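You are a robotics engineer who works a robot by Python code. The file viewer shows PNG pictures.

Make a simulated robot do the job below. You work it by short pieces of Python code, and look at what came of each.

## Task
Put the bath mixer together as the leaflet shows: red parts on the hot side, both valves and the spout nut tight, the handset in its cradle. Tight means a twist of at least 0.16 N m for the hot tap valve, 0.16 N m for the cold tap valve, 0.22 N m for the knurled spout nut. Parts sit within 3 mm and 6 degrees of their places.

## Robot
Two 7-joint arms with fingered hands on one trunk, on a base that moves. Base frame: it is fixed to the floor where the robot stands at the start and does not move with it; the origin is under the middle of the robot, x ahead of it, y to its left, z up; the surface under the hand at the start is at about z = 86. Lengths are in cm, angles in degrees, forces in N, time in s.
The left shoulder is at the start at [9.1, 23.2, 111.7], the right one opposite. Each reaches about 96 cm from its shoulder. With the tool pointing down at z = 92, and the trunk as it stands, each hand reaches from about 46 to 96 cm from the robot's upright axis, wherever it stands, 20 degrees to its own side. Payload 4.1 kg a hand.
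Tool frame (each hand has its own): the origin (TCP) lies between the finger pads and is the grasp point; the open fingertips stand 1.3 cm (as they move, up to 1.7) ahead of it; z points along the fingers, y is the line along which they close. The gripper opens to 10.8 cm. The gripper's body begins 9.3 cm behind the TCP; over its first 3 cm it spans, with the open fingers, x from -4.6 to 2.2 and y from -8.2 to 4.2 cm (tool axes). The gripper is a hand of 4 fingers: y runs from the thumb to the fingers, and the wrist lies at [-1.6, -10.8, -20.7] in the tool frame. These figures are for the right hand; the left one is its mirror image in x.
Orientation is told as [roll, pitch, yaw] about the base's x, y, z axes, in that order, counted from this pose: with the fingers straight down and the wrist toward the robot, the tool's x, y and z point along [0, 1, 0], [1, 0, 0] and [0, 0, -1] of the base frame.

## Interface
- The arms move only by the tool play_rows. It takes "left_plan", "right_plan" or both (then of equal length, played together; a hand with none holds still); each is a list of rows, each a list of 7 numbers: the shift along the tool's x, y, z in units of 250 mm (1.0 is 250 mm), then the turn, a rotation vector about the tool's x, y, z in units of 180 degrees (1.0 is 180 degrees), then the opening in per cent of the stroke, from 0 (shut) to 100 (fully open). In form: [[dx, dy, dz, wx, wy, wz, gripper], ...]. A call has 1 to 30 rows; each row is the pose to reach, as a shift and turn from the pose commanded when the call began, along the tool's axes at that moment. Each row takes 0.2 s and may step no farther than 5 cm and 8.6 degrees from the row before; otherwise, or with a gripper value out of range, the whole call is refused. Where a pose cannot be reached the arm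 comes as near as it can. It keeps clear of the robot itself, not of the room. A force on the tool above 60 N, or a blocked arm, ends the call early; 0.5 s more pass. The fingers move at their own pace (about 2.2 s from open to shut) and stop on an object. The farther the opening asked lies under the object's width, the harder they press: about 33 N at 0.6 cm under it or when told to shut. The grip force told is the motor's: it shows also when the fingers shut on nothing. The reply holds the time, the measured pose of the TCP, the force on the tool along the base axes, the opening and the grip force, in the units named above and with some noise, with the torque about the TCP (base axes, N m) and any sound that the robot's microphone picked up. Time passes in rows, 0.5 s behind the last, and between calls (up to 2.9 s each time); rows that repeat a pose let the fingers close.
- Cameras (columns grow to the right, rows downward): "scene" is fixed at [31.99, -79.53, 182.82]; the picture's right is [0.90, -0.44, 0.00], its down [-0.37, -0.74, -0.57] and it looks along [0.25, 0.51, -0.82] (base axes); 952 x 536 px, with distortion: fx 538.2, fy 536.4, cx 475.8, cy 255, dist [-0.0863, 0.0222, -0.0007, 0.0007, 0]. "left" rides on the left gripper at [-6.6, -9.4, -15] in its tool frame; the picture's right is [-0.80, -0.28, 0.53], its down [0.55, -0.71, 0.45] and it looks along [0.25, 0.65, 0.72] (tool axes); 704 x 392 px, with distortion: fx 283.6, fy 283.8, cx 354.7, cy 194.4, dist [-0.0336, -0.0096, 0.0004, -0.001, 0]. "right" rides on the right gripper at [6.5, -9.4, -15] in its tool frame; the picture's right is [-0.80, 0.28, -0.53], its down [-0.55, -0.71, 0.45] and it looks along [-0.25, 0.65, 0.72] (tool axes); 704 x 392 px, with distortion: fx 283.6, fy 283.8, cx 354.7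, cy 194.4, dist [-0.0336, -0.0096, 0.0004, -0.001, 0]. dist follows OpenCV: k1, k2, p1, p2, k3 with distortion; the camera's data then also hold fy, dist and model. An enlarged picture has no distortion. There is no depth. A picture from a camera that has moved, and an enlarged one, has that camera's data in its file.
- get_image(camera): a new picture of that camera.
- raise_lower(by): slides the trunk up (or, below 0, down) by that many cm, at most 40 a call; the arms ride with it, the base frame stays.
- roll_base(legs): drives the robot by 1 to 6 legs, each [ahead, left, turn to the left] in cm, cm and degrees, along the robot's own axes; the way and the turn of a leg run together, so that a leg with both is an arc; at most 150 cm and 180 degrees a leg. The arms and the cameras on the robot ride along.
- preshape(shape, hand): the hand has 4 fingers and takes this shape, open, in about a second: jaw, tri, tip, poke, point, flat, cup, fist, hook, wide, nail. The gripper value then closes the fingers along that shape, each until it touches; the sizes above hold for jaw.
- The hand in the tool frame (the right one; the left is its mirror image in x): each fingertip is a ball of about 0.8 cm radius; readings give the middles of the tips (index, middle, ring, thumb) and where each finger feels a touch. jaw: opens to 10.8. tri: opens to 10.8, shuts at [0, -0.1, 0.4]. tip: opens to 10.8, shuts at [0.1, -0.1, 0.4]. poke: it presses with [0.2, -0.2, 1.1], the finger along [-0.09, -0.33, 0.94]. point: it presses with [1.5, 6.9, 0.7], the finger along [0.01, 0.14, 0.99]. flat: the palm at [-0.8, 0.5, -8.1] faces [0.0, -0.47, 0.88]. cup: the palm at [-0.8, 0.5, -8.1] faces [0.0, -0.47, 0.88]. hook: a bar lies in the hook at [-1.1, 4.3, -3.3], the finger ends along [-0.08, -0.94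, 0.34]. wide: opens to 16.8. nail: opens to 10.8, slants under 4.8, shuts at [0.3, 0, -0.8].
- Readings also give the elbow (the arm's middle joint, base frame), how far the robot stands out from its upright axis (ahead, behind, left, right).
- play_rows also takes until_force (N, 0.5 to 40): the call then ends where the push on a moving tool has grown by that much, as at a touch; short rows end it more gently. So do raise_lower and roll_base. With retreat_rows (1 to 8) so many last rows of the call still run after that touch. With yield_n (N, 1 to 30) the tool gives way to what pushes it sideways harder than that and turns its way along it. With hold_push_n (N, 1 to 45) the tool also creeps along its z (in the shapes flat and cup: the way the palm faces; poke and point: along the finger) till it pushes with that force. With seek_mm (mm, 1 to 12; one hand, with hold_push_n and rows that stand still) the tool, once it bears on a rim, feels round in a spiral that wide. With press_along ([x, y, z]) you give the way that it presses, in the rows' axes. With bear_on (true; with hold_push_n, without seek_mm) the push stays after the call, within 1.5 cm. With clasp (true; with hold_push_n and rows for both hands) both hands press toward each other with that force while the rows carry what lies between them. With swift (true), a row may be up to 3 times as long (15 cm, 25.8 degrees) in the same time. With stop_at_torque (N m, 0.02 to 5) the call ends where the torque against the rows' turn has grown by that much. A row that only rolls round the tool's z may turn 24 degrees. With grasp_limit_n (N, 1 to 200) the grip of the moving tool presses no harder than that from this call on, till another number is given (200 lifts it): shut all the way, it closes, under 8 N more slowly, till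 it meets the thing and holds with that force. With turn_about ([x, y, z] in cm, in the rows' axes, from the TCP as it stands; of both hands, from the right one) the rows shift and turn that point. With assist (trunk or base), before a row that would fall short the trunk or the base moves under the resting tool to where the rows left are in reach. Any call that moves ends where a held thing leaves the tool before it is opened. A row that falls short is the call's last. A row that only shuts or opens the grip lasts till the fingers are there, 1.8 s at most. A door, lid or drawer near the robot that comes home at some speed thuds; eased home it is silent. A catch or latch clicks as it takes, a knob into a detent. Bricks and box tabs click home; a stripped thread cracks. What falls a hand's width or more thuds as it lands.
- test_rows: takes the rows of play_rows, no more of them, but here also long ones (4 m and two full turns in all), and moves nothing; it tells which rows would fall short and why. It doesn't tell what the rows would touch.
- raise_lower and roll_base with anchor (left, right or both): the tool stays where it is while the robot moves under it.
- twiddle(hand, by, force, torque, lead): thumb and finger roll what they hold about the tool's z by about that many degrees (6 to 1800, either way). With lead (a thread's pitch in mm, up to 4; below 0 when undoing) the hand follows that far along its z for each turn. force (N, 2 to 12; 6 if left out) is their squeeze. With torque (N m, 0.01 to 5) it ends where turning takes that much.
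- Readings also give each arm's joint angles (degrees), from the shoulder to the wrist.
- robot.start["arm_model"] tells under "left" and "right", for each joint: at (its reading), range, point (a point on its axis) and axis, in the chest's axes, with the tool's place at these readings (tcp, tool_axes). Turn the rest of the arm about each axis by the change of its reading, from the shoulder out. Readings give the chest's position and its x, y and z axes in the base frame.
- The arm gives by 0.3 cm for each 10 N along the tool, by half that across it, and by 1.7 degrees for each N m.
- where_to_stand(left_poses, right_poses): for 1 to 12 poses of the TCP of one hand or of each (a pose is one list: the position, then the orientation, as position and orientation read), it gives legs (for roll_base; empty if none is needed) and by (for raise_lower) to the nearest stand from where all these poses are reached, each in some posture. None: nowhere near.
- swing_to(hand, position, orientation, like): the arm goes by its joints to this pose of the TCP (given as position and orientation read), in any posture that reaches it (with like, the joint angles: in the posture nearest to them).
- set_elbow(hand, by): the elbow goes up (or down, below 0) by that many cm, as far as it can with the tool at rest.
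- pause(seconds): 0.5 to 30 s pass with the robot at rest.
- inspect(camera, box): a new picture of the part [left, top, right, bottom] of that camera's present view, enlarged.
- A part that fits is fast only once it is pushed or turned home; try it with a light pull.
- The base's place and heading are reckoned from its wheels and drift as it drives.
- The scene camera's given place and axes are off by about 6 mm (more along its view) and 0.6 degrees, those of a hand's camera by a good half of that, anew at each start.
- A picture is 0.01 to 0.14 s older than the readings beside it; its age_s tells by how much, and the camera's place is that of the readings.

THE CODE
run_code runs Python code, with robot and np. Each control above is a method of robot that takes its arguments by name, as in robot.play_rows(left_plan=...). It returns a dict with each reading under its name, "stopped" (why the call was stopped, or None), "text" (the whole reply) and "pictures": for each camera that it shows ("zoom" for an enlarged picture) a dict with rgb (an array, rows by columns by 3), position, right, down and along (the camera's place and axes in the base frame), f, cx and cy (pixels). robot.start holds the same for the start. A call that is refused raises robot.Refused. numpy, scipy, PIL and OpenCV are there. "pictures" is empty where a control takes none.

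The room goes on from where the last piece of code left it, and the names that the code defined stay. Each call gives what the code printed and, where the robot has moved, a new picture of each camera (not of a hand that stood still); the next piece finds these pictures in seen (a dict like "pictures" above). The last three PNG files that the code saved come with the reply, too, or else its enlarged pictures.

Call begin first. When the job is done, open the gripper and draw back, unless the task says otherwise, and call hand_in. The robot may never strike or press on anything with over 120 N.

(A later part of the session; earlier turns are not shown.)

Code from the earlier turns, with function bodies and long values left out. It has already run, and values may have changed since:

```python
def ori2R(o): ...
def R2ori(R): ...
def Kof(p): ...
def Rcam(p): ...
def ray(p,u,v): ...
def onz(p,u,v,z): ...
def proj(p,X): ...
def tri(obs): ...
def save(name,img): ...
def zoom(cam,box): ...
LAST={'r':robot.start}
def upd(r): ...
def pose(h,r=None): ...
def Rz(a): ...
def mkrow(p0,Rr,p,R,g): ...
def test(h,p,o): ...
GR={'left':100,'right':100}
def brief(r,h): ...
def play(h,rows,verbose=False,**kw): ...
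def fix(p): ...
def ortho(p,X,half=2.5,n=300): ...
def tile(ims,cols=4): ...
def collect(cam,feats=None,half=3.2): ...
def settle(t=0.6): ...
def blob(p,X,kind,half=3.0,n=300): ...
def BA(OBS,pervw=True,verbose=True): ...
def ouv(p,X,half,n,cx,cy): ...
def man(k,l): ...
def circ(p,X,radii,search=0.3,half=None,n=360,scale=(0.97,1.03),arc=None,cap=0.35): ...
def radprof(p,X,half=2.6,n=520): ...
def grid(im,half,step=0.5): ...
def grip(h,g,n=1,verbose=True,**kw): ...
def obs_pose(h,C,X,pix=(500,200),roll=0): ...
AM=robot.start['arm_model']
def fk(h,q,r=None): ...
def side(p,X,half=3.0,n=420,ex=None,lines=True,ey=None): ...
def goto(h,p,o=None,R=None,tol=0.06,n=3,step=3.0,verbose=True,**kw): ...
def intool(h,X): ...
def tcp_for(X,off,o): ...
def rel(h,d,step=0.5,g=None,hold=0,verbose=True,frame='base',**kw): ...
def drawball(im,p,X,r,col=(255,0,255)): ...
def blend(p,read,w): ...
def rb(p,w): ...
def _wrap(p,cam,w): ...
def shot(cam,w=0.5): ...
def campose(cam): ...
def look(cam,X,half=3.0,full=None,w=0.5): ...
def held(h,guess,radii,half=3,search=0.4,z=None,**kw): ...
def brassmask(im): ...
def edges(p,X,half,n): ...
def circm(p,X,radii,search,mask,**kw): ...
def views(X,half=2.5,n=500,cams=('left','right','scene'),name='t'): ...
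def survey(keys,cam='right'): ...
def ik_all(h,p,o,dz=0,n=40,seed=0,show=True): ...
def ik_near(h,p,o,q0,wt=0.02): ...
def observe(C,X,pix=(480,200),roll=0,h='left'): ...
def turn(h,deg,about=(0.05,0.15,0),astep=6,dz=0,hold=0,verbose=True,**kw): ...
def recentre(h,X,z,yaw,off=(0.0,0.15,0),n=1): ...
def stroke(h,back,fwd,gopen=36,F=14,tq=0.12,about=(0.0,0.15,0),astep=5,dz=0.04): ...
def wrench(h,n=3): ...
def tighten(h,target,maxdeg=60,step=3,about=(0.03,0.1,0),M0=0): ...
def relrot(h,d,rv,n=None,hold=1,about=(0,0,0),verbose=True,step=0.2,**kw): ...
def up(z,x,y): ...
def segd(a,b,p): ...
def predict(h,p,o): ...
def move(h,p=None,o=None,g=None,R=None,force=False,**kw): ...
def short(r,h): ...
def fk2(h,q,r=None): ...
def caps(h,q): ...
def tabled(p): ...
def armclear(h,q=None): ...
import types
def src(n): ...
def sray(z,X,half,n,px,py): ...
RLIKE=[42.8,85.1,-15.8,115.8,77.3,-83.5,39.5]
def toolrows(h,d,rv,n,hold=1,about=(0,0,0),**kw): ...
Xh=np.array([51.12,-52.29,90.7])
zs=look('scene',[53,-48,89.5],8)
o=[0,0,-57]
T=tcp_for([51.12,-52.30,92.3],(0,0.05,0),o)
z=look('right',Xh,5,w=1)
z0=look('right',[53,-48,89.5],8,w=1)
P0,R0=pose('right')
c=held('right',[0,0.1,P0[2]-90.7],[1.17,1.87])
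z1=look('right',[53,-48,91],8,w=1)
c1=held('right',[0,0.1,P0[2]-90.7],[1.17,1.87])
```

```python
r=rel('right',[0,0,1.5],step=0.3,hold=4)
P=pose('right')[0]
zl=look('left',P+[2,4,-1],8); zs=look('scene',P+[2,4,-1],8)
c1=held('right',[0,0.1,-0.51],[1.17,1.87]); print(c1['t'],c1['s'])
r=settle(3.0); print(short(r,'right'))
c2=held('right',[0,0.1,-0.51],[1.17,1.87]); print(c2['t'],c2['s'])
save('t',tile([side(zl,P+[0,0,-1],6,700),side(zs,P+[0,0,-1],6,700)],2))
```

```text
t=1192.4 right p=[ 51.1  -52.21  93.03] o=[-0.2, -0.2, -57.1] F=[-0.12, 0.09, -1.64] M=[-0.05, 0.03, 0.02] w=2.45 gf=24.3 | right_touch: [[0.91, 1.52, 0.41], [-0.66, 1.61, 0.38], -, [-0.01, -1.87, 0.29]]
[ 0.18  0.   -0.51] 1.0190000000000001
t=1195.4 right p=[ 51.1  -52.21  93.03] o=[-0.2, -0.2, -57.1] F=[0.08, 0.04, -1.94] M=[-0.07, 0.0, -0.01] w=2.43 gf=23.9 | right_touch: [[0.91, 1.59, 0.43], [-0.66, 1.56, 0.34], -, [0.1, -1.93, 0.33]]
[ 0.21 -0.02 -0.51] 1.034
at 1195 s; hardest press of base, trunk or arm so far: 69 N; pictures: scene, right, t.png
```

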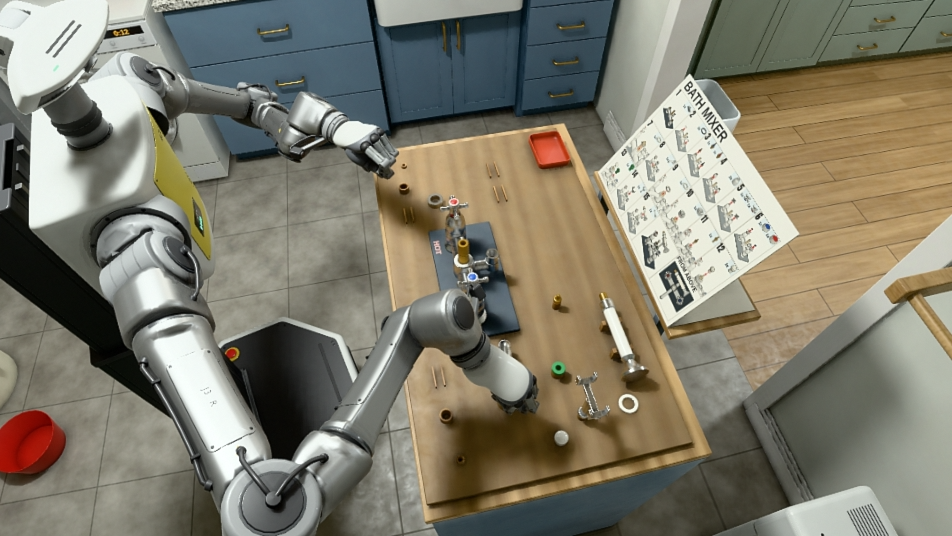

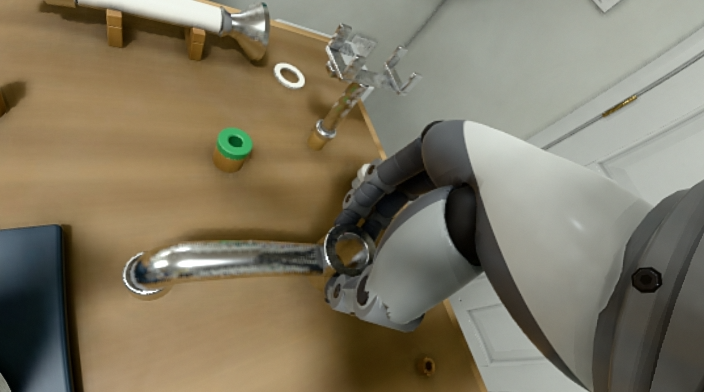

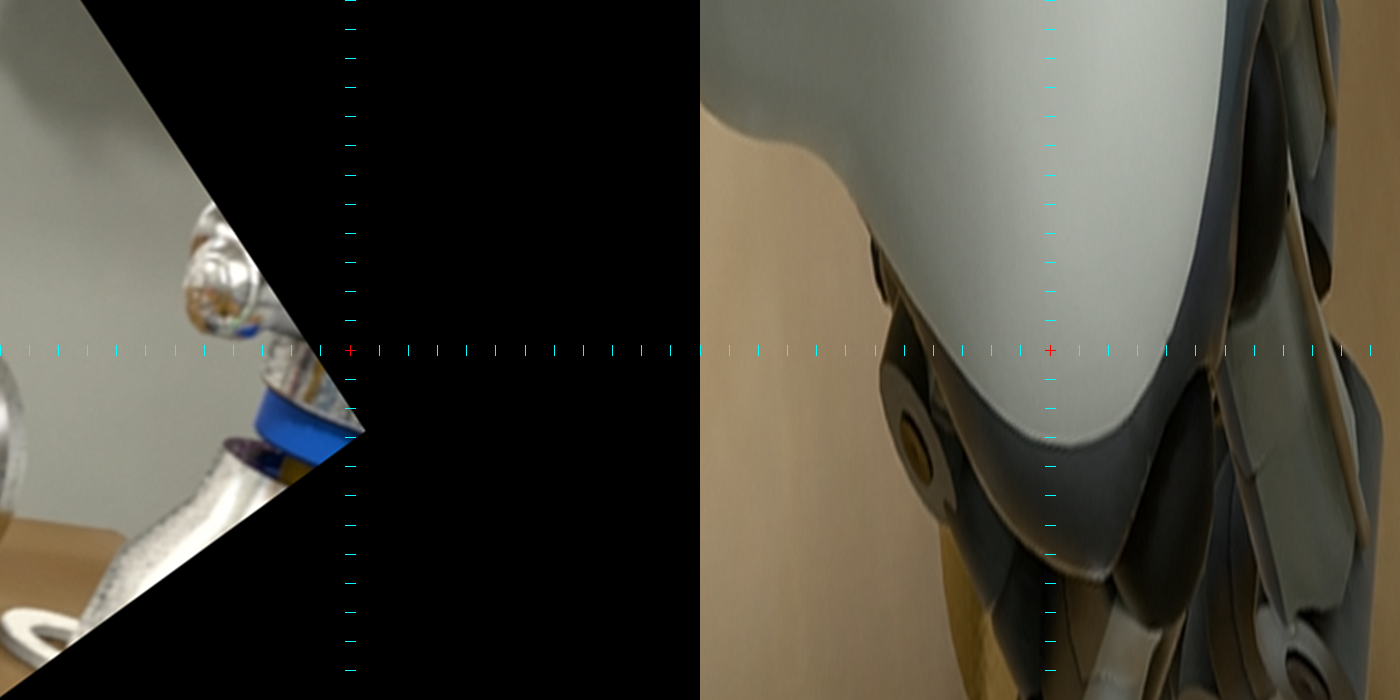

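```python
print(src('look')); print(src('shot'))
pl=shot('left'); print(proj(pl,P), pl['position'], zl['position'], zl['f'], zl['cx'], zl['cy'])
zl2=look('left',P+[0,0,-1],6)
save('t',tile([pl['rgb'],zl['rgb'],zl2['rgb']],1))
```

```text
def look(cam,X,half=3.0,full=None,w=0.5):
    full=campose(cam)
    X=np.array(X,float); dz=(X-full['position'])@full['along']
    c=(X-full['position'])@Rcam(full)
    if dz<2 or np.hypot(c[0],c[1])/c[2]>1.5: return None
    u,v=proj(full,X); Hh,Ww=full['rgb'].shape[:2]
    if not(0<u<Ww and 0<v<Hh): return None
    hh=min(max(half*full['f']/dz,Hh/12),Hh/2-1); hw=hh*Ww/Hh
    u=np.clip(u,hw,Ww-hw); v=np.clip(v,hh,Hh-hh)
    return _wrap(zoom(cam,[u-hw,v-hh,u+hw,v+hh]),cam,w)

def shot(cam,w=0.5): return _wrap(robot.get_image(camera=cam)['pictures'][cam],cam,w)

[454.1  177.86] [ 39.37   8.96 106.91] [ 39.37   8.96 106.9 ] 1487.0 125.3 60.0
at 1195 s; hardest press of base, trunk or arm so far: 69 N; pictures: t.png
```

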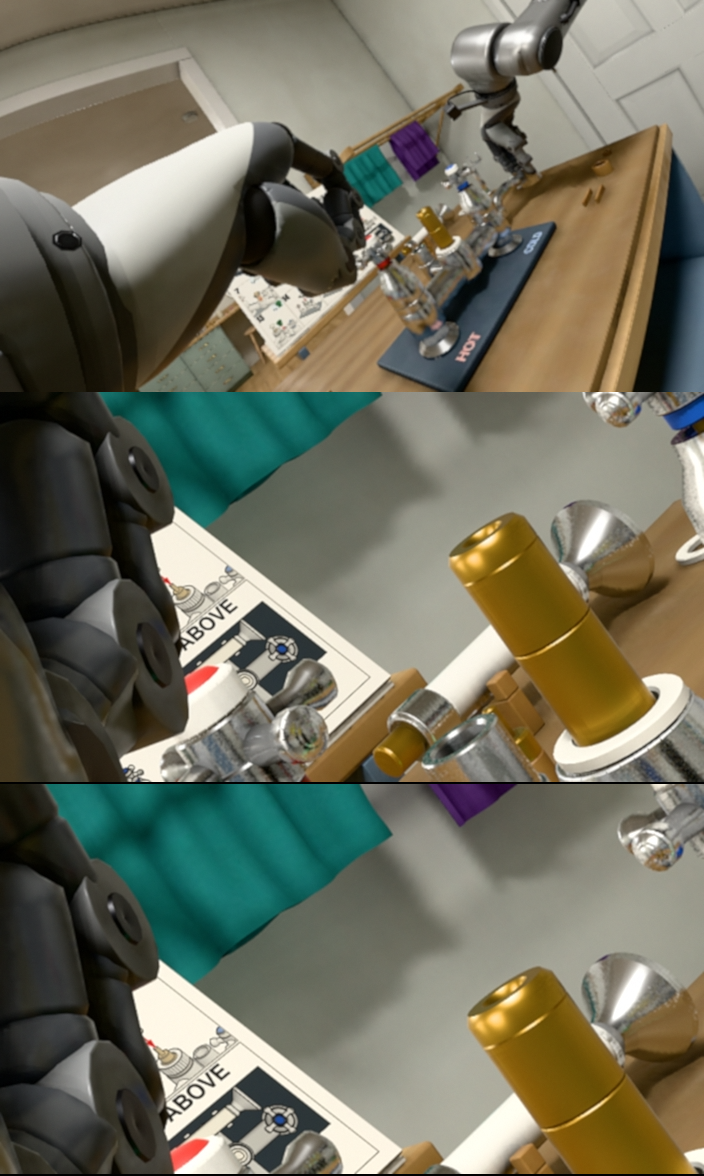

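```python
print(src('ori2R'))
R0=np.array([[0,1,0],[1,0,0],[0,0,-1.]])
used=set()
for n,f in list(globals().items()):
    if isinstance(f,types.FunctionType):
        def names(c):
            s=set(c.co_names)
            for k in c.co_consts:
                if isinstance(k,types.CodeType): s|=names(k)
            return s
        used|=names(f.__code__)
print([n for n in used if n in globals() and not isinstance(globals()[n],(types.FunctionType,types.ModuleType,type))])
pl=shot('left'); print(pl['position'])
P=pose('right')[0]
zl=look('left',P+[2,4,-1],8); zs=look('scene',P+[2,4,-1],8)
save('t',tile([side(zl,P+[1.5,3,-1],6,800),side(zs,P+[1.5,3,-1],6,800)],2))
c2=held('right',[0,0.1,-0.51],[1.17,1.87]); print(c2['t'],c2['s'])
```

```text
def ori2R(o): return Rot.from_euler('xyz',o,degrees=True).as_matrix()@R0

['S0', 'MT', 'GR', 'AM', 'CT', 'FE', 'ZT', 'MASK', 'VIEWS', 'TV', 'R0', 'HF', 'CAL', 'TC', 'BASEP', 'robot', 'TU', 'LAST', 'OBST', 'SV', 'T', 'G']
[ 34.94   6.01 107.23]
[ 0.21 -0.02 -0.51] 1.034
at 1195 s; hardest press of base, trunk or arm so far: 69 N; pictures: t.png
```

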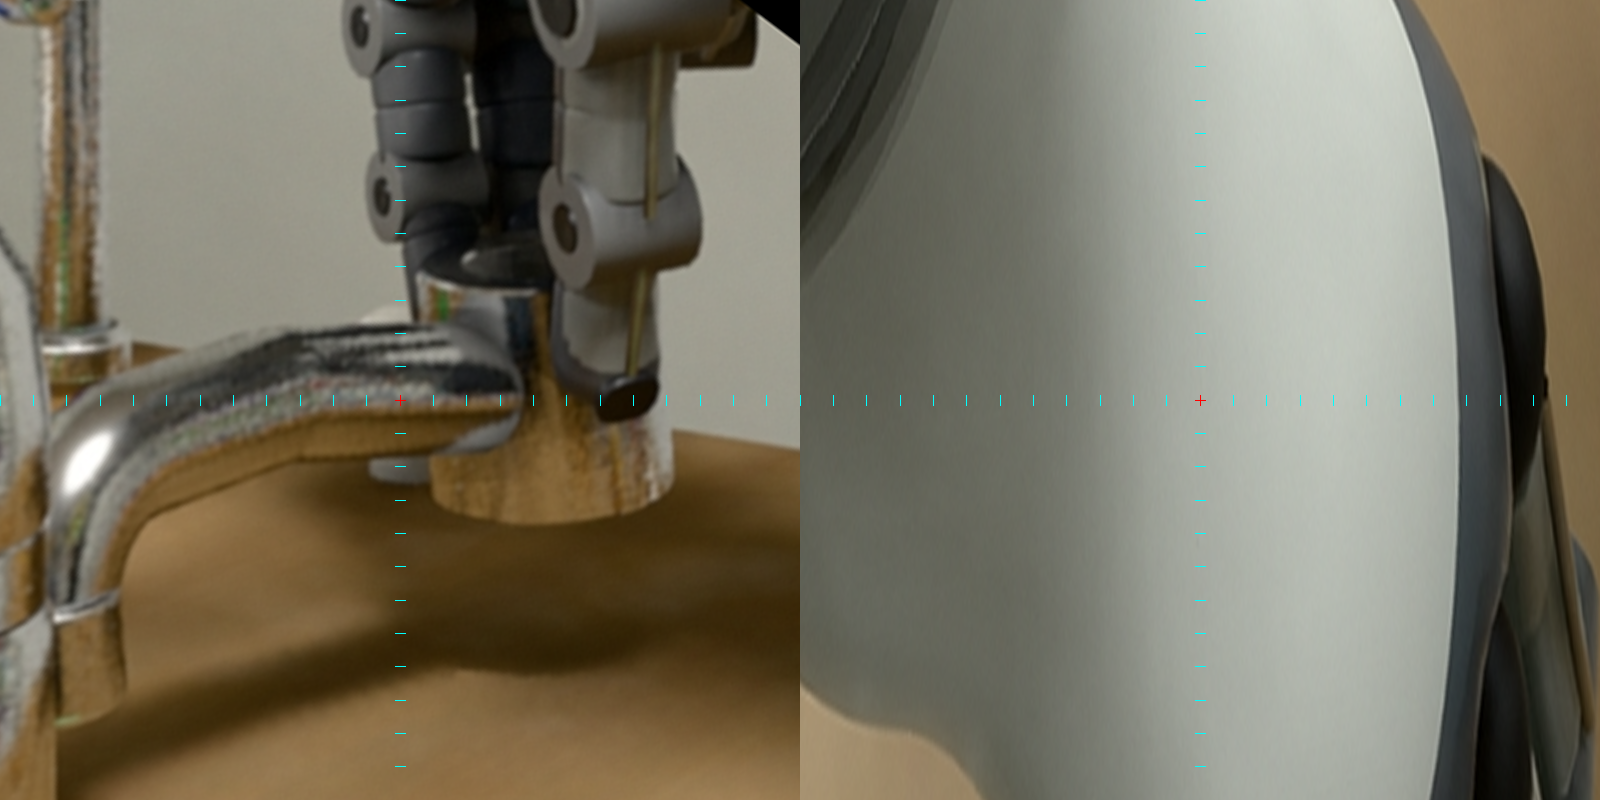

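```python
ims=[]
for i in range(3):
    if i: settle(5.0)
    zl=look('left',P+[2,4,-1],8); ims.append(side(zl,P+[1.5,3,-1],6,500))
    c2=held('right',[0,0.1,-0.51],[1.17,1.87]); print(c2['t'],c2['s'],short(LAST['r'],'right')[:160])
save('t',tile(ims,3))
```

```text
[ 0.21 -0.02 -0.51] 1.034 t=1195.4 right p=[ 51.1  -52.21  93.03] o=[-0.2, -0.2, -57.1] F=[0.08, 0.04, -1.94] M=[-0.07, 0.0, -0.01] w=2.43 gf=23.9 | right_touch: [[0.91, 1.59, 0.43], [-0
[ 0.22 -0.01 -0.51] 1.038 t=1200.4 right p=[ 51.1  -52.21  93.03] o=[-0.2, -0.2, -57.1] F=[0.0, -0.07, -1.91] M=[-0.07, 0.04, 0.0] w=2.43 gf=23.9 | right_touch: [[0.92, 1.55, 0.39], [-0.
[ 0.13 -0.01 -0.51] 1.004 t=1205.4 right p=[ 51.1  -52.21  93.03] o=[-0.2, -0.2, -57.1] F=[-0.01, -0.01, -1.8] M=[-0.08, 0.02, 0.0] w=2.48 gf=23.6 | right_touch: [[0.84, 1.68, 0.36], [-0
at 1205 s; hardest press of base, trunk or arm so far: 69 N; pictures: scene, t.png
```

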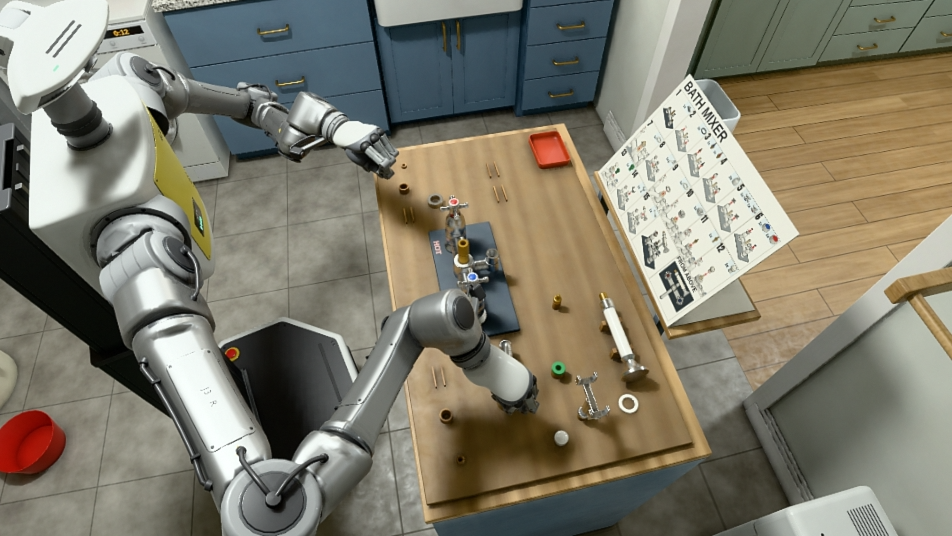

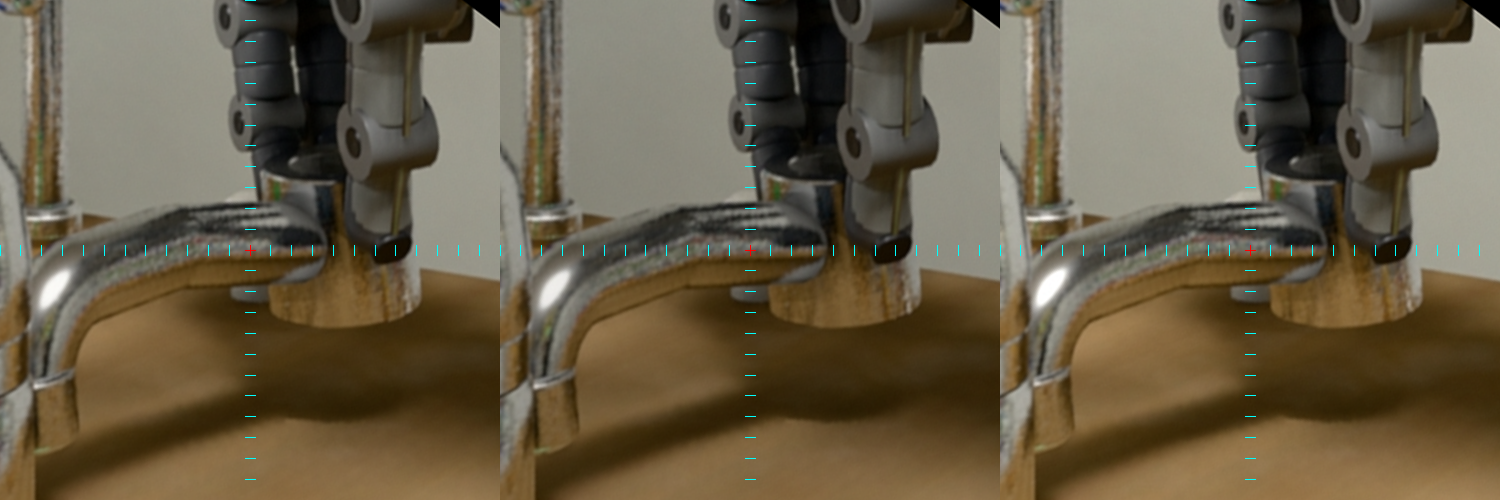

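```python
r=rel('right',[0,0,17],step=1.5)
r=move('right',[53,-40,110],[0,0,0],step=2,astep=4,verbose=False); print(short(r,'right')[:150],r['right_joint angles'])
r=move('right',[56,-24.3,110],[0,0,44],step=2,astep=4,verbose=False); print(short(r,'right')[:150],r['right_joint angles'])
r=goto('right',[56,-24.3,105.5],[0,0,44],n=0,step=1)
zs=views([55.99,-24.27,103],4,500)
```

```text
t=1208.4 right p=[ 51.02 -52.24 110.19] o=[-0.2, -0.2, -57.1] F=[-0.9, 0.3, -1.5] M=[-0.07, 0.06, -0.02] w=2.4 gf=23.9 | right_touch: [[0.81, 1.72, 0.41], [-0.66, 1.61, 0.51], -, [0.04, -1.84, 0.33]]
t=1212.5 right p=[ 53.06 -40.11 110.06] o=[0.2, -0.4, -0.2] F=[1.0, -0.4, -2.4] M=[-0.08, -0.04, 0.04] w=2.4 gf=23.9 | right_touch: [[0.8, 1.68, 0.42] [30.5, 100.7, -25.9, 136.0, 69.2, -61.6, 59.0]
t=1215.4 right p=[ 55.88 -24.18 109.98] o=[-0.1, 0.1, 44.3] F=[0.1, -0.1, -2.9] M=[-0.03, -0.04, 0.0] w=2.4 gf=24.0 | right_touch: [[0.78, 1.7, 0.46], [51.0, 75.7, -32.7, 130.9, 83.9, -69.4, 21.7]
t=1217.1 right p=[ 55.89 -24.29 105.35] o=[0.2, 0.2, 43.9] F=[-0.4, 0.0, -1.2] M=[-0.06, -0.06, -0.01] w=2.4 gf=24.5
left right= [-0.82 -0.57] elev 7; right right= [ 0.14 -0.99] elev 57; scene right= [ 0.92 -0.4 ] elev 53; 62px/cm
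at 1217 s; hardest press of base, trunk or arm so far: 69 N; pictures: scene, right, t.png
```

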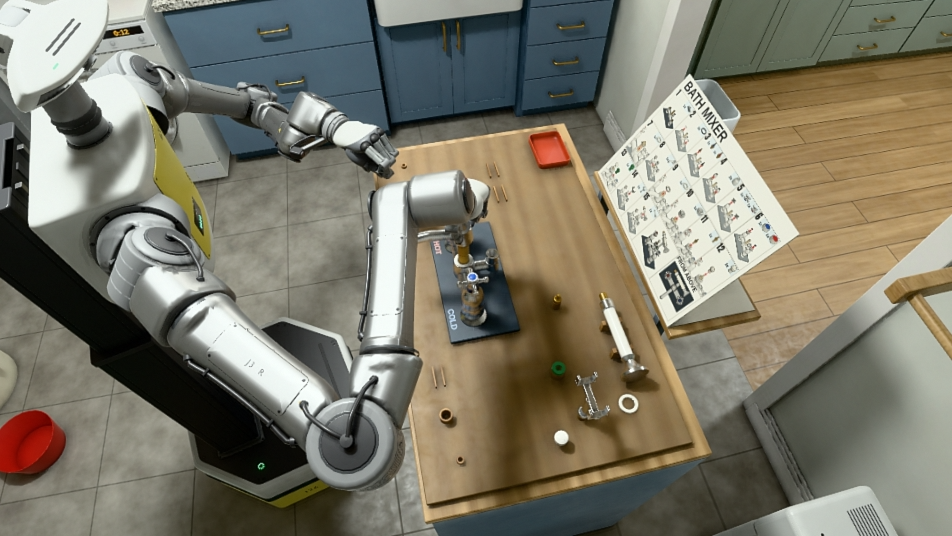

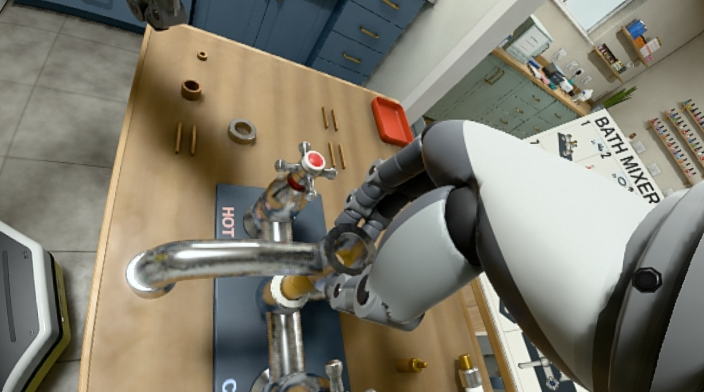

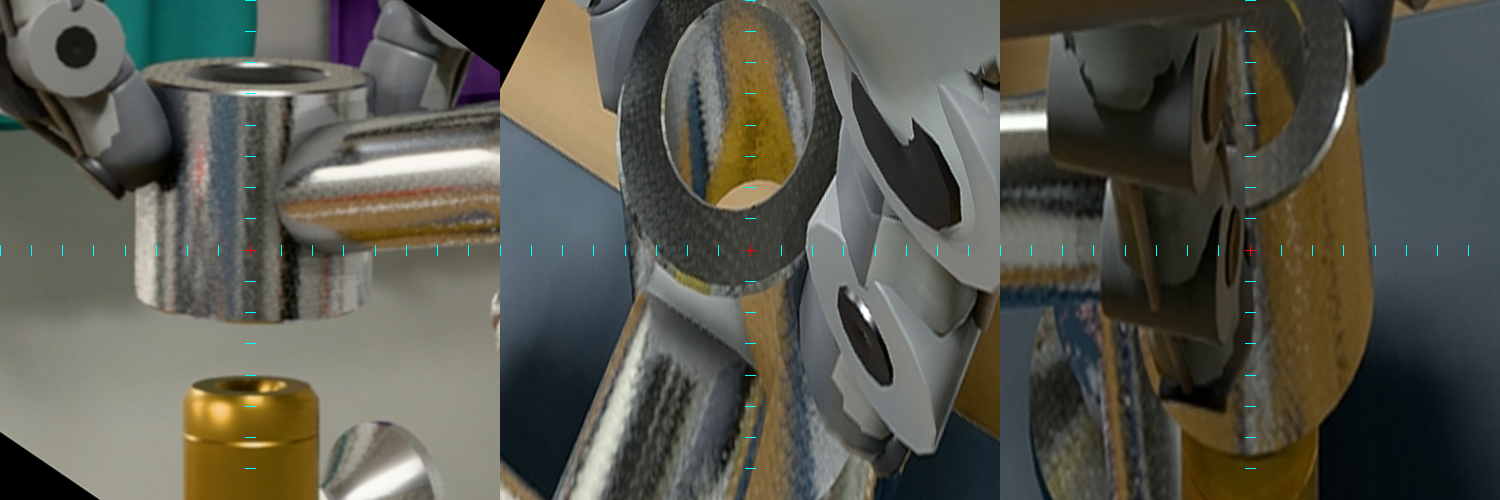

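```python
r=relrot('right',[-0.03,0.03,-0.7],[4.1,4.3,0],n=8,hold=3,about=(0,0,3.1))
zs=views([55.99,-24.27,102.5],3.2,500)
zr=look('right',[50,-23,103],9,w=0.5); zsc=look('scene',[50,-23,103],9)
save('t2',tile([grid(ortho(zr,[51,-23,104.2],8,640),8,1),grid(ortho(zsc,[51,-23,104.2],8,640),8,1)],2))
```

```text
t=1219.8 right p=[ 56.14 -24.56 104.53] o=[6.3, 0.4, 44.1] F=[0.1, -0.07, -1.71] M=[-0.01, -0.09, 0.01] w=2.46 gf=24.0 | right_touch: [[0.79, 1.65, 0.41], [-0.72, 1.58, 0.51], -, [-0.07, -1.77, 0.31]]
left right= [-0.82 -0.57] elev 7; right right= [ 0.3  -0.96] elev 60; scene right= [ 0.92 -0.4 ] elev 53; 78px/cm
at 1220 s; hardest press of base, trunk or arm so far: 69 N; pictures: scene, right, t.png, t2.png
```

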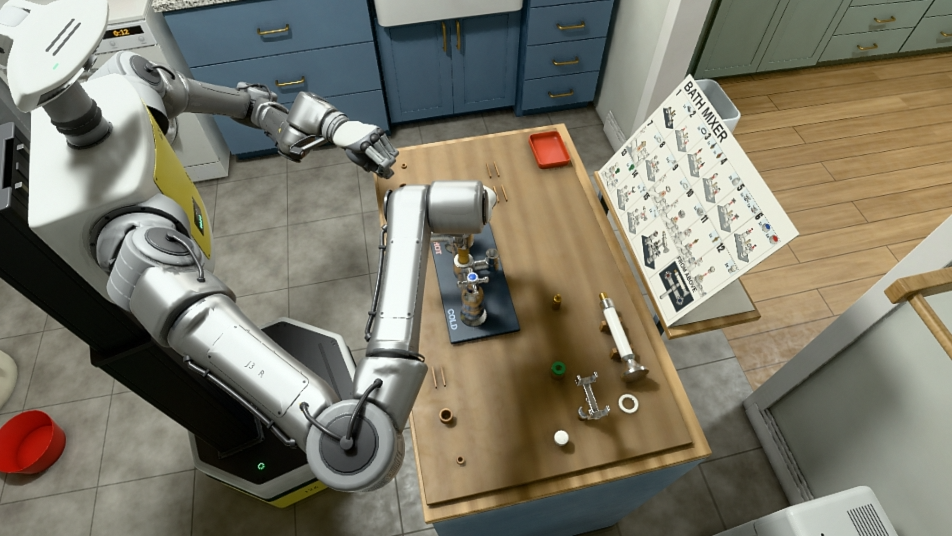

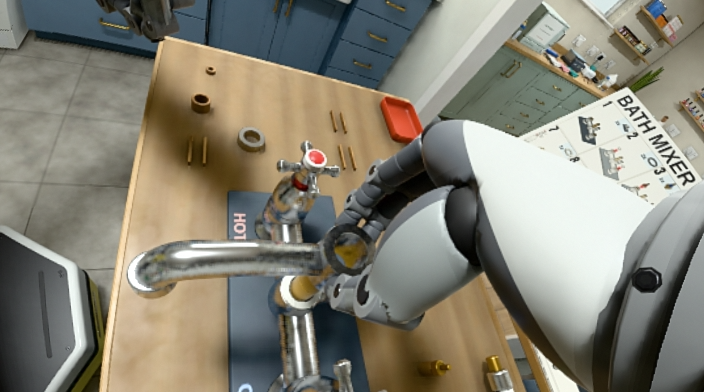

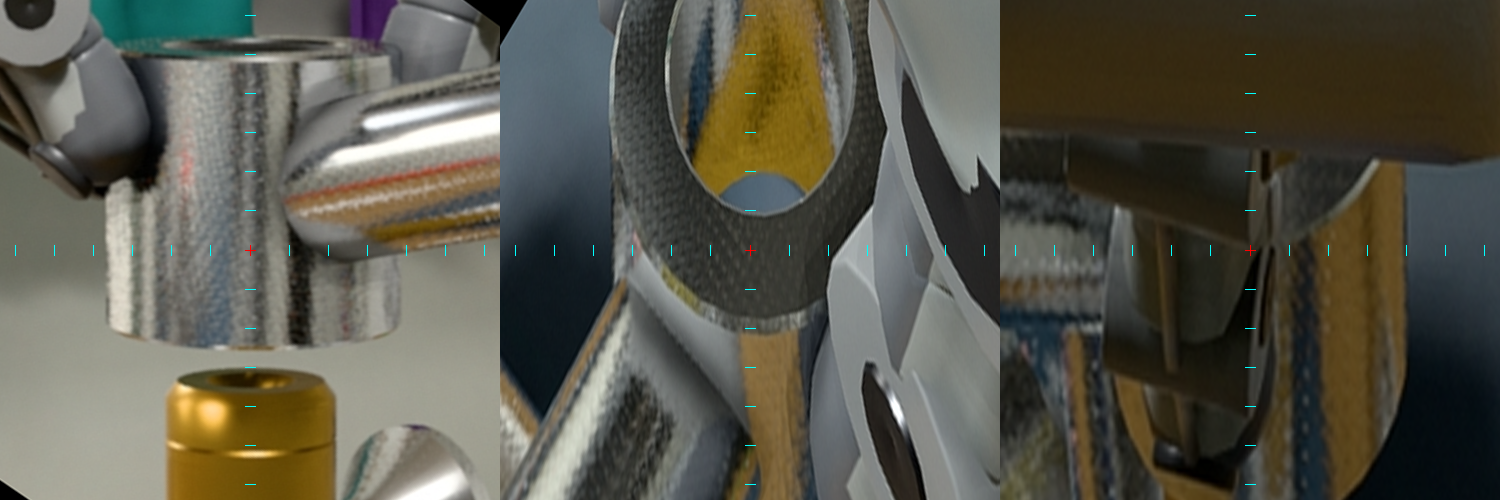

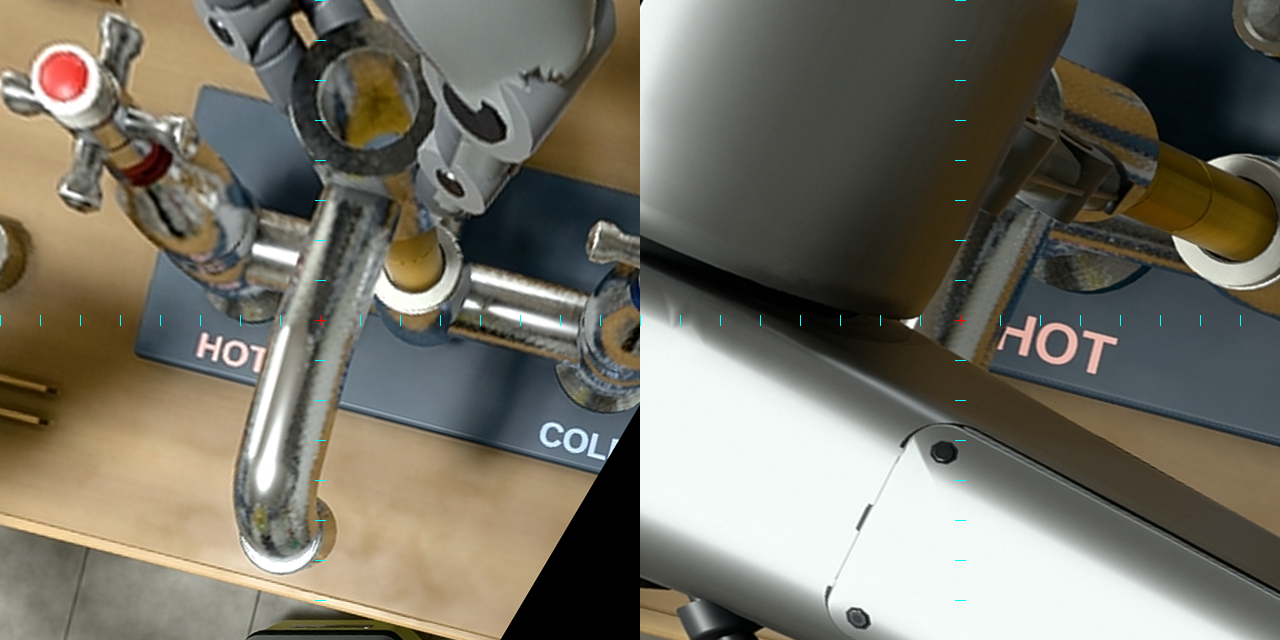

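```python
r=rel('right',[-0.06,0.13,-0.25],step=0.1,hold=2)
r=rel('right',[0,0,-1.2],step=0.06,until_force=3,hold=2)
zs=views([55.99,-24.27,101.5],3.2,500)
```

```text
t=1221.1 right p=[ 56.04 -24.24 104.43] o=[6.3, 0.4, 44.1] F=[-0.11, 0.3, -1.37] M=[-0.02, -0.1, 0.0] w=2.46 gf=23.7 | right_touch: [[0.79, 1.69, 0.43], [-0.67, 1.55, 0.46], -, [-0.02, -1.77, 0.2]]
t=1226.0 right p=[ 56.   -24.43 103.12] o=[6.3, 0.4, 44.1] F=[0.04, 0.07, -2.03] M=[-0.03, -0.08, 0.01] w=2.46 gf=24.1 | right_touch: [[0.79, 1.77, 0.35], [-0.76, 1.61, 0.6], -, [0.04, -1.85, 0.28]]
left right= [-0.82 -0.57] elev 9; right right= [ 0.28 -0.96] elev 59; scene right= [ 0.92 -0.4 ] elev 54; 78px/cm
at 1226 s; hardest press of base, trunk or arm so far: 69 N; pictures: scene, right, t.png
```

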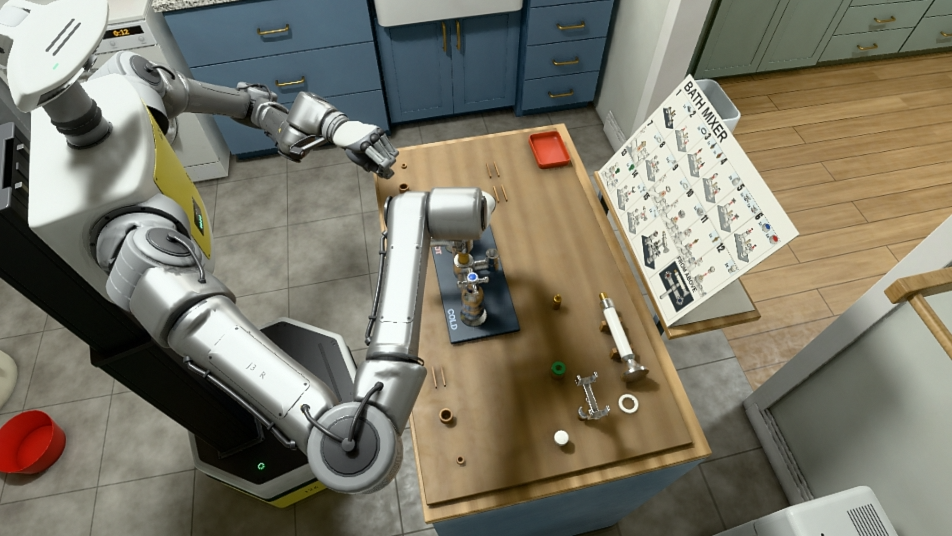

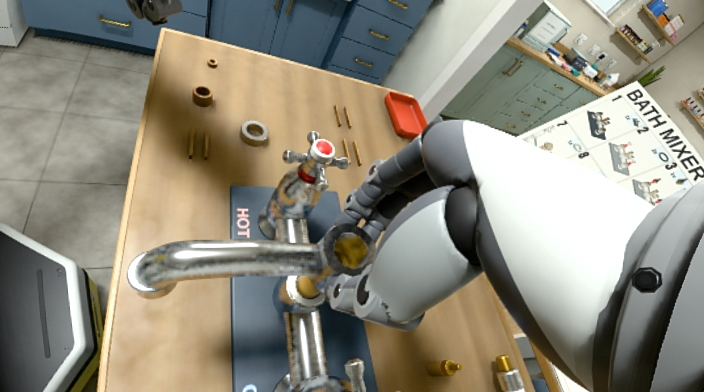

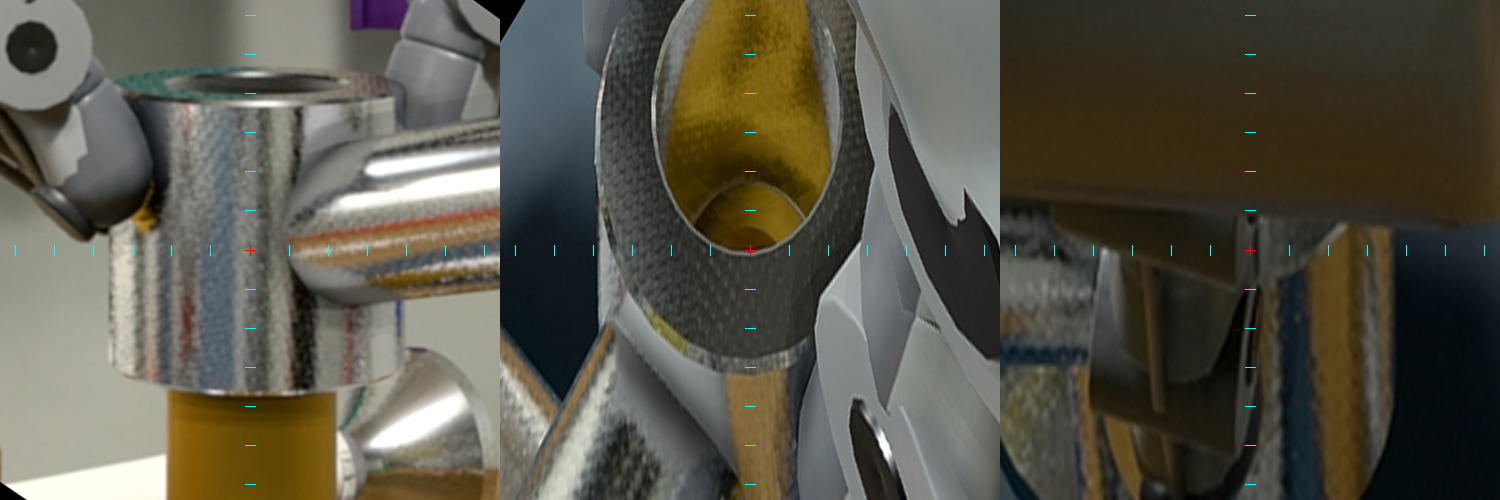

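```python
r=rel('right',[0.05,0,-0.3],step=0.1,hold=0,until_force=4)
r=rel('right',[0,0,-2.8],step=0.12,until_force=4,hold=2)
zs=views([55.99,-24.27,99.5],7,700,cams=('left','right'))
```

```text
t=1227.3 right p=[ 55.94 -24.37 102.86] o=[6.3, 0.4, 44.1] F=[-0.7, 1.0, -1.5] M=[-0.05, -0.07, -0.05] w=2.46 gf=23.8 | right_touch: [[0.79, 1.69, 0.43], [-0.69, 1.61, 0.48], -, [0.03, -1.84, 0.28]]
t=1233.0 right p=[ 56.18 -24.33 100.06] o=[6.3, 0.4, 44.1] F=[-1.06, 0.57, -1.9] M=[-0.02, -0.06, -0.02] w=2.51 gf=24.5 | right_touch: [[0.81, 1.72, 0.32], [-0.83, 1.54, 0.49], -, [-0.01, -1.91, 0.33]]
left right= [-0.82 -0.57] elev 12; right right= [ 0.28 -0.96] elev 58; 50px/cm
at 1233 s; hardest press of base, trunk or arm so far: 69 N; pictures: scene, right, t.png
```

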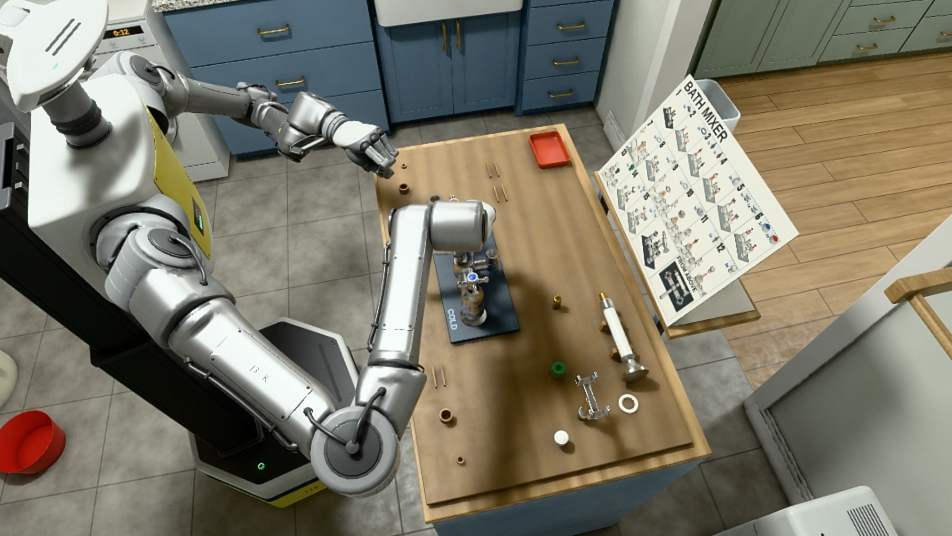

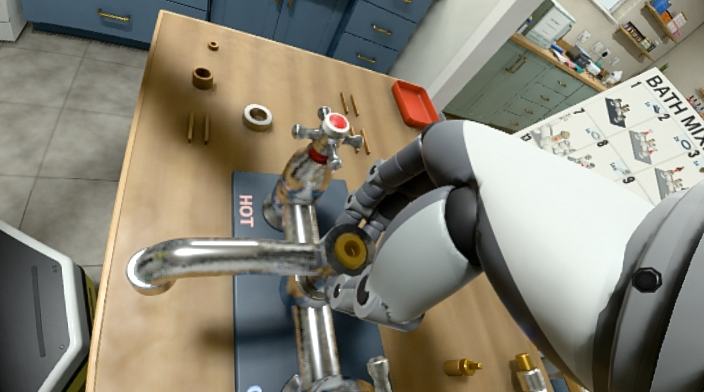

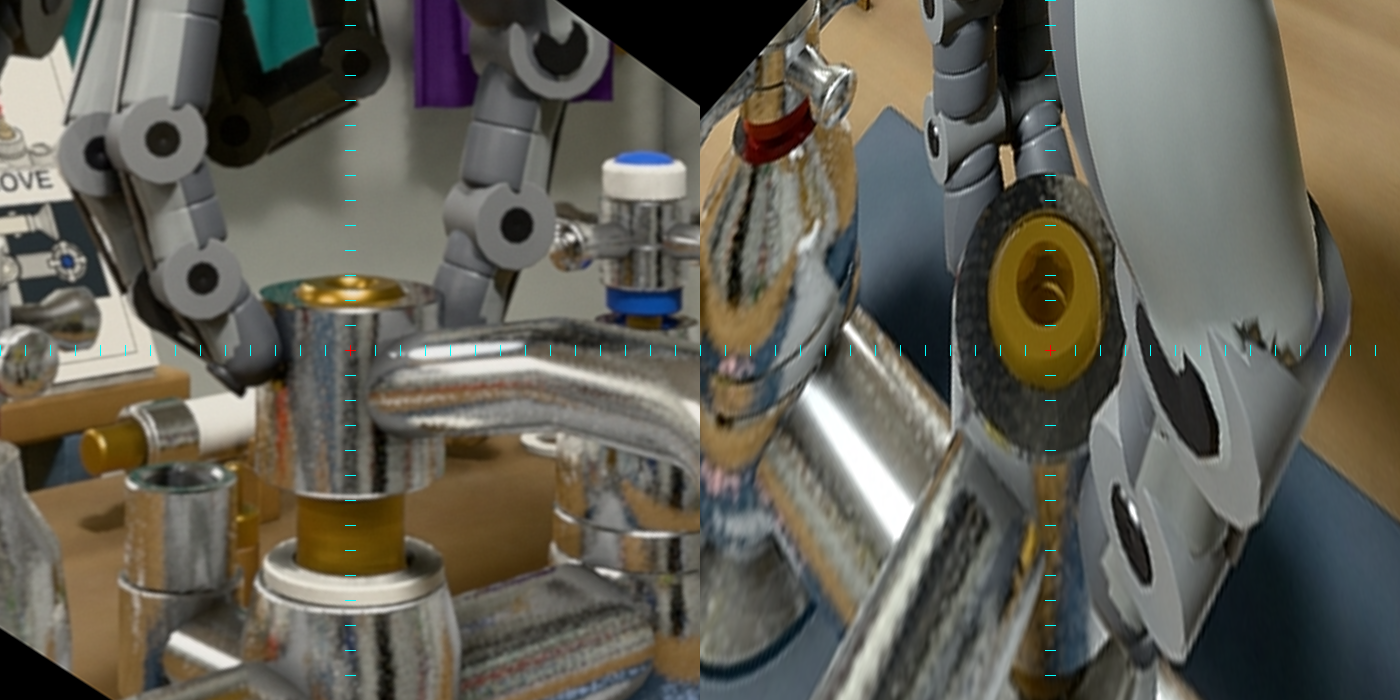

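```python
r=rel('right',[-0.03,0.02,-1.2],step=0.12,until_force=4)
if not r['stopped']: r=rel('right',[0,0,-0.8],step=0.05,until_force=4,hold=1)
POST=np.array([55.99,-24.27]); U=np.array([np.cos(np.radians(165.8)),np.sin(np.radians(165.8))])
Xt=np.array([*(POST+10.7*U),96.2]); print(Xt)
zs=views(Xt,3,500)
```

```text
t=1235.7 right p=[ 56.07 -24.35  98.83] o=[6.3, 0.4, 44.1] F=[0.9, 0.0, -2.4] M=[0.0, -0.09, -0.01] w=2.42 gf=23.8 | right_touch: [[0.76, 1.73, 0.38], [-0.85, 1.58, 0.53], -, [-0.07, -1.78, 0.24]]
t=1239.0 right p=[ 56.16 -24.34  98.4 ] o=[6.3, 0.4, 44.1] F=[-0.9, -0.5, 0.8] M=[0.02, -0.05, -0.01] w=2.42 gf=24.3 STOP:stopped in row 14 (right hand): the force on the tool changed by as much as was asked; the commanded pose now lies on the row's line, as far along as the tool got | right_touch: [[0.72, 1.69, 0.35], [-0.77, 1.47, 0.56], -, [0.01, -1.81, 0.27]]
[ 45.62 -21.65  96.2 ]
left right= [-0.93 -0.36] elev 20; right right= [0.99 0.12] elev 73; scene right= [ 0.97 -0.23] elev 56; 83px/cm
at 1239 s; hardest press of base, trunk or arm so far: 69 N; pictures: scene, right, t.png
```

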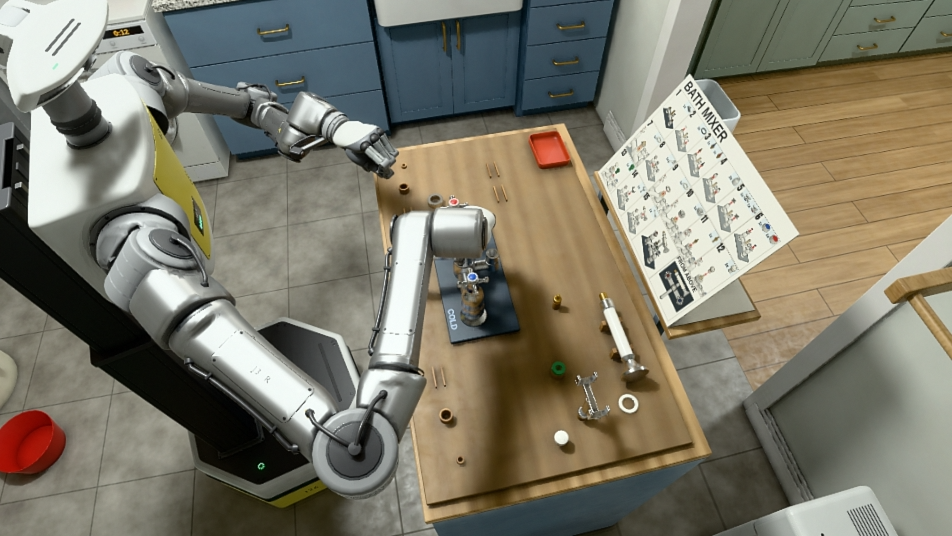

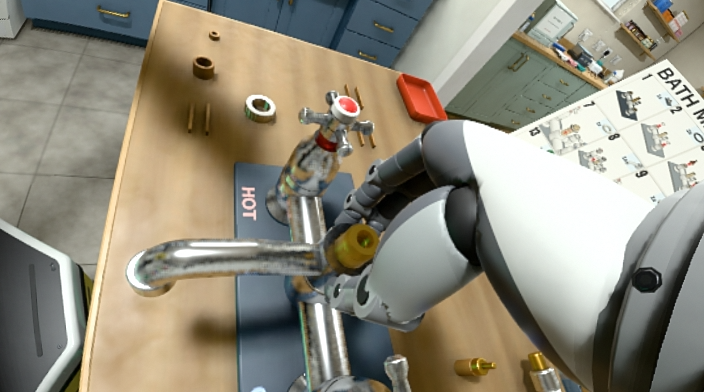

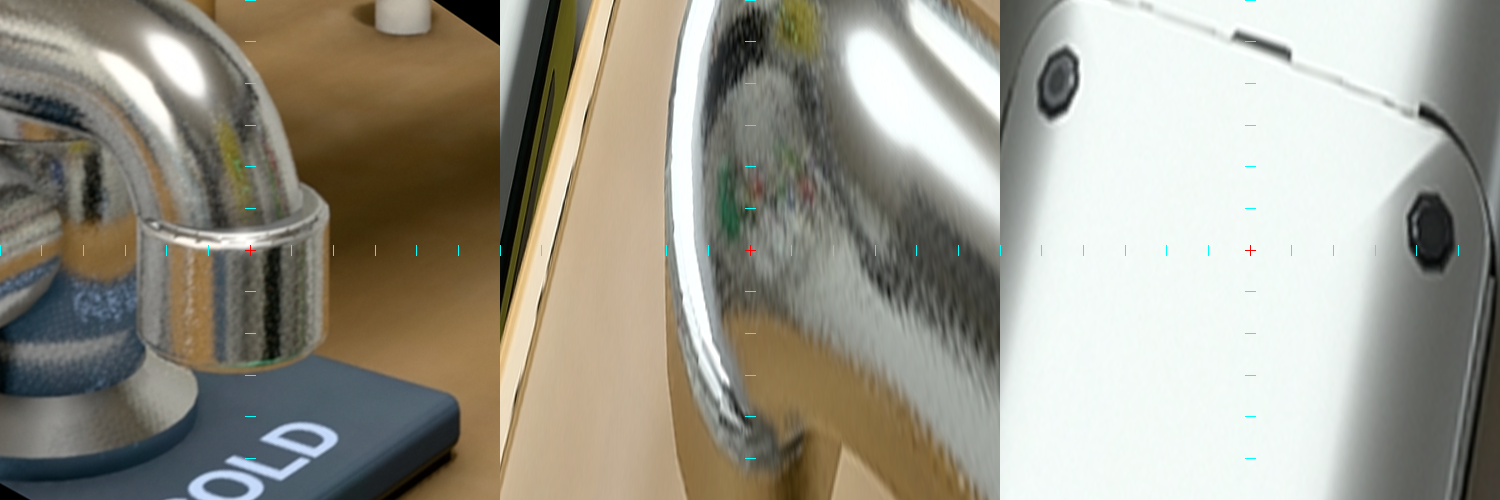

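```python
Xr=np.array([*(POST+10.5*U),96.7]); z=look('right',Xr,3)
c=circ(z,Xr,[1.13],0.6,arc=(0,180)); d=c['X'][:2]-POST; print(c['X'],c['s'],np.hypot(*d),np.degrees(np.arctan2(d[1],d[0])))
zp=look('right',[56,-24.27,100.85],2.5); cp=circ(zp,[56,-24.27,100.85],[0.57,0.95],0.3); d=c['X'][:2]-cp['X'][:2]; print(cp['X'],np.degrees(np.arctan2(d[1],d[0])))
save('t',tile([grid(ortho(z,Xr,2.5,360),2.5),c['im'],cp['im']],3))
```

```text
[ 45.68 -21.31  96.7 ] 0.958 10.728526292127066 163.98239025649357
[ 55.94 -24.24 100.85] 164.04972716530253
at 1239 s; hardest press of base, trunk or arm so far: 69 N; pictures: t.png
```

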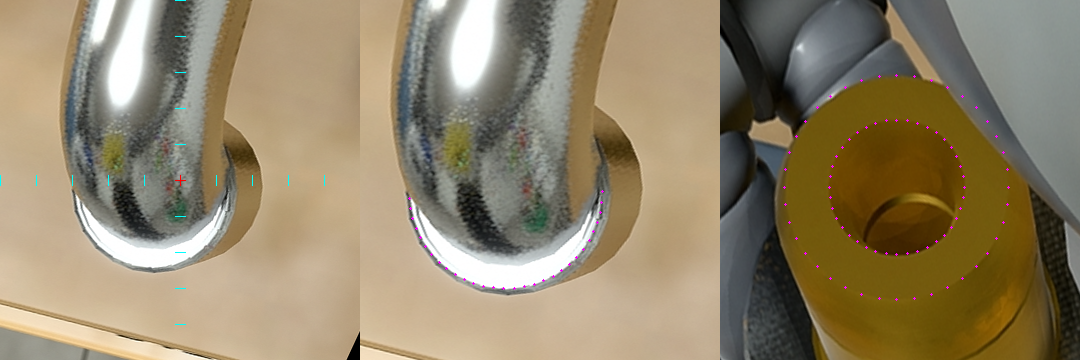

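```python
ab=intool('right',[55.99,-24.27,98.4])
r=relrot('right',[0,0,0],[0,0,1.9],n=4,hold=2,about=ab)
r=grip('right',44,6)
r=rel('right',[0,0,5.5],step=0.5,until_force=4)
z=look('right',Xr,3); save('t2',grid(ortho(z,Xr,2.5,360),2.5))
zs=views([55.99,-24.27,97.5],4,500)
```

```text
t=1240.7 right p=[ 56.2  -24.33  98.51] o=[6.3, 0.1, 45.7] F=[0.53, -0.83, 0.85] M=[0.01, -0.04, 0.01] w=2.42 gf=24.1 | right_touch: [[0.71, 1.73, 0.37], [-0.84, 1.52, 0.44], -, [0.03, -1.78, 0.22]]
t=1243.2 right p=[ 56.18 -24.29  98.31] o=[6.5, 0.3, 45.7] F=[0.03, -0.04, 0.25] M=[0.0, 0.0, 0.02] w=4.74 gf=0.1 | right joints allow a turn about the tool's z of: [140.0, -190.0] | hardest press of base, trunk or arm so far: 69 N | stops so far: 1 [[0.99, 3.16, 0.45], [-1.03, 3.24, 0.49], [-2.7, -0.67, -6.0], [-0.38, -3.16, 0.31]]
t=1245.9 right p=[ 56.   -24.26 104.04] o=[6.5, 0.3, 45.7] F=[0.3, 0.5, 0.3] M=[-0.02, -0.03, 0.0] w=4.69 gf=0.1
left right= [-0.82 -0.57] elev 15; right right= [ 0.3  -0.95] elev 65; scene right= [ 0.92 -0.4 ] elev 55; 62px/cm
at 1246 s; hardest press of base, trunk or arm so far: 69 N; pictures: scene, right, t2.png, t.png
```

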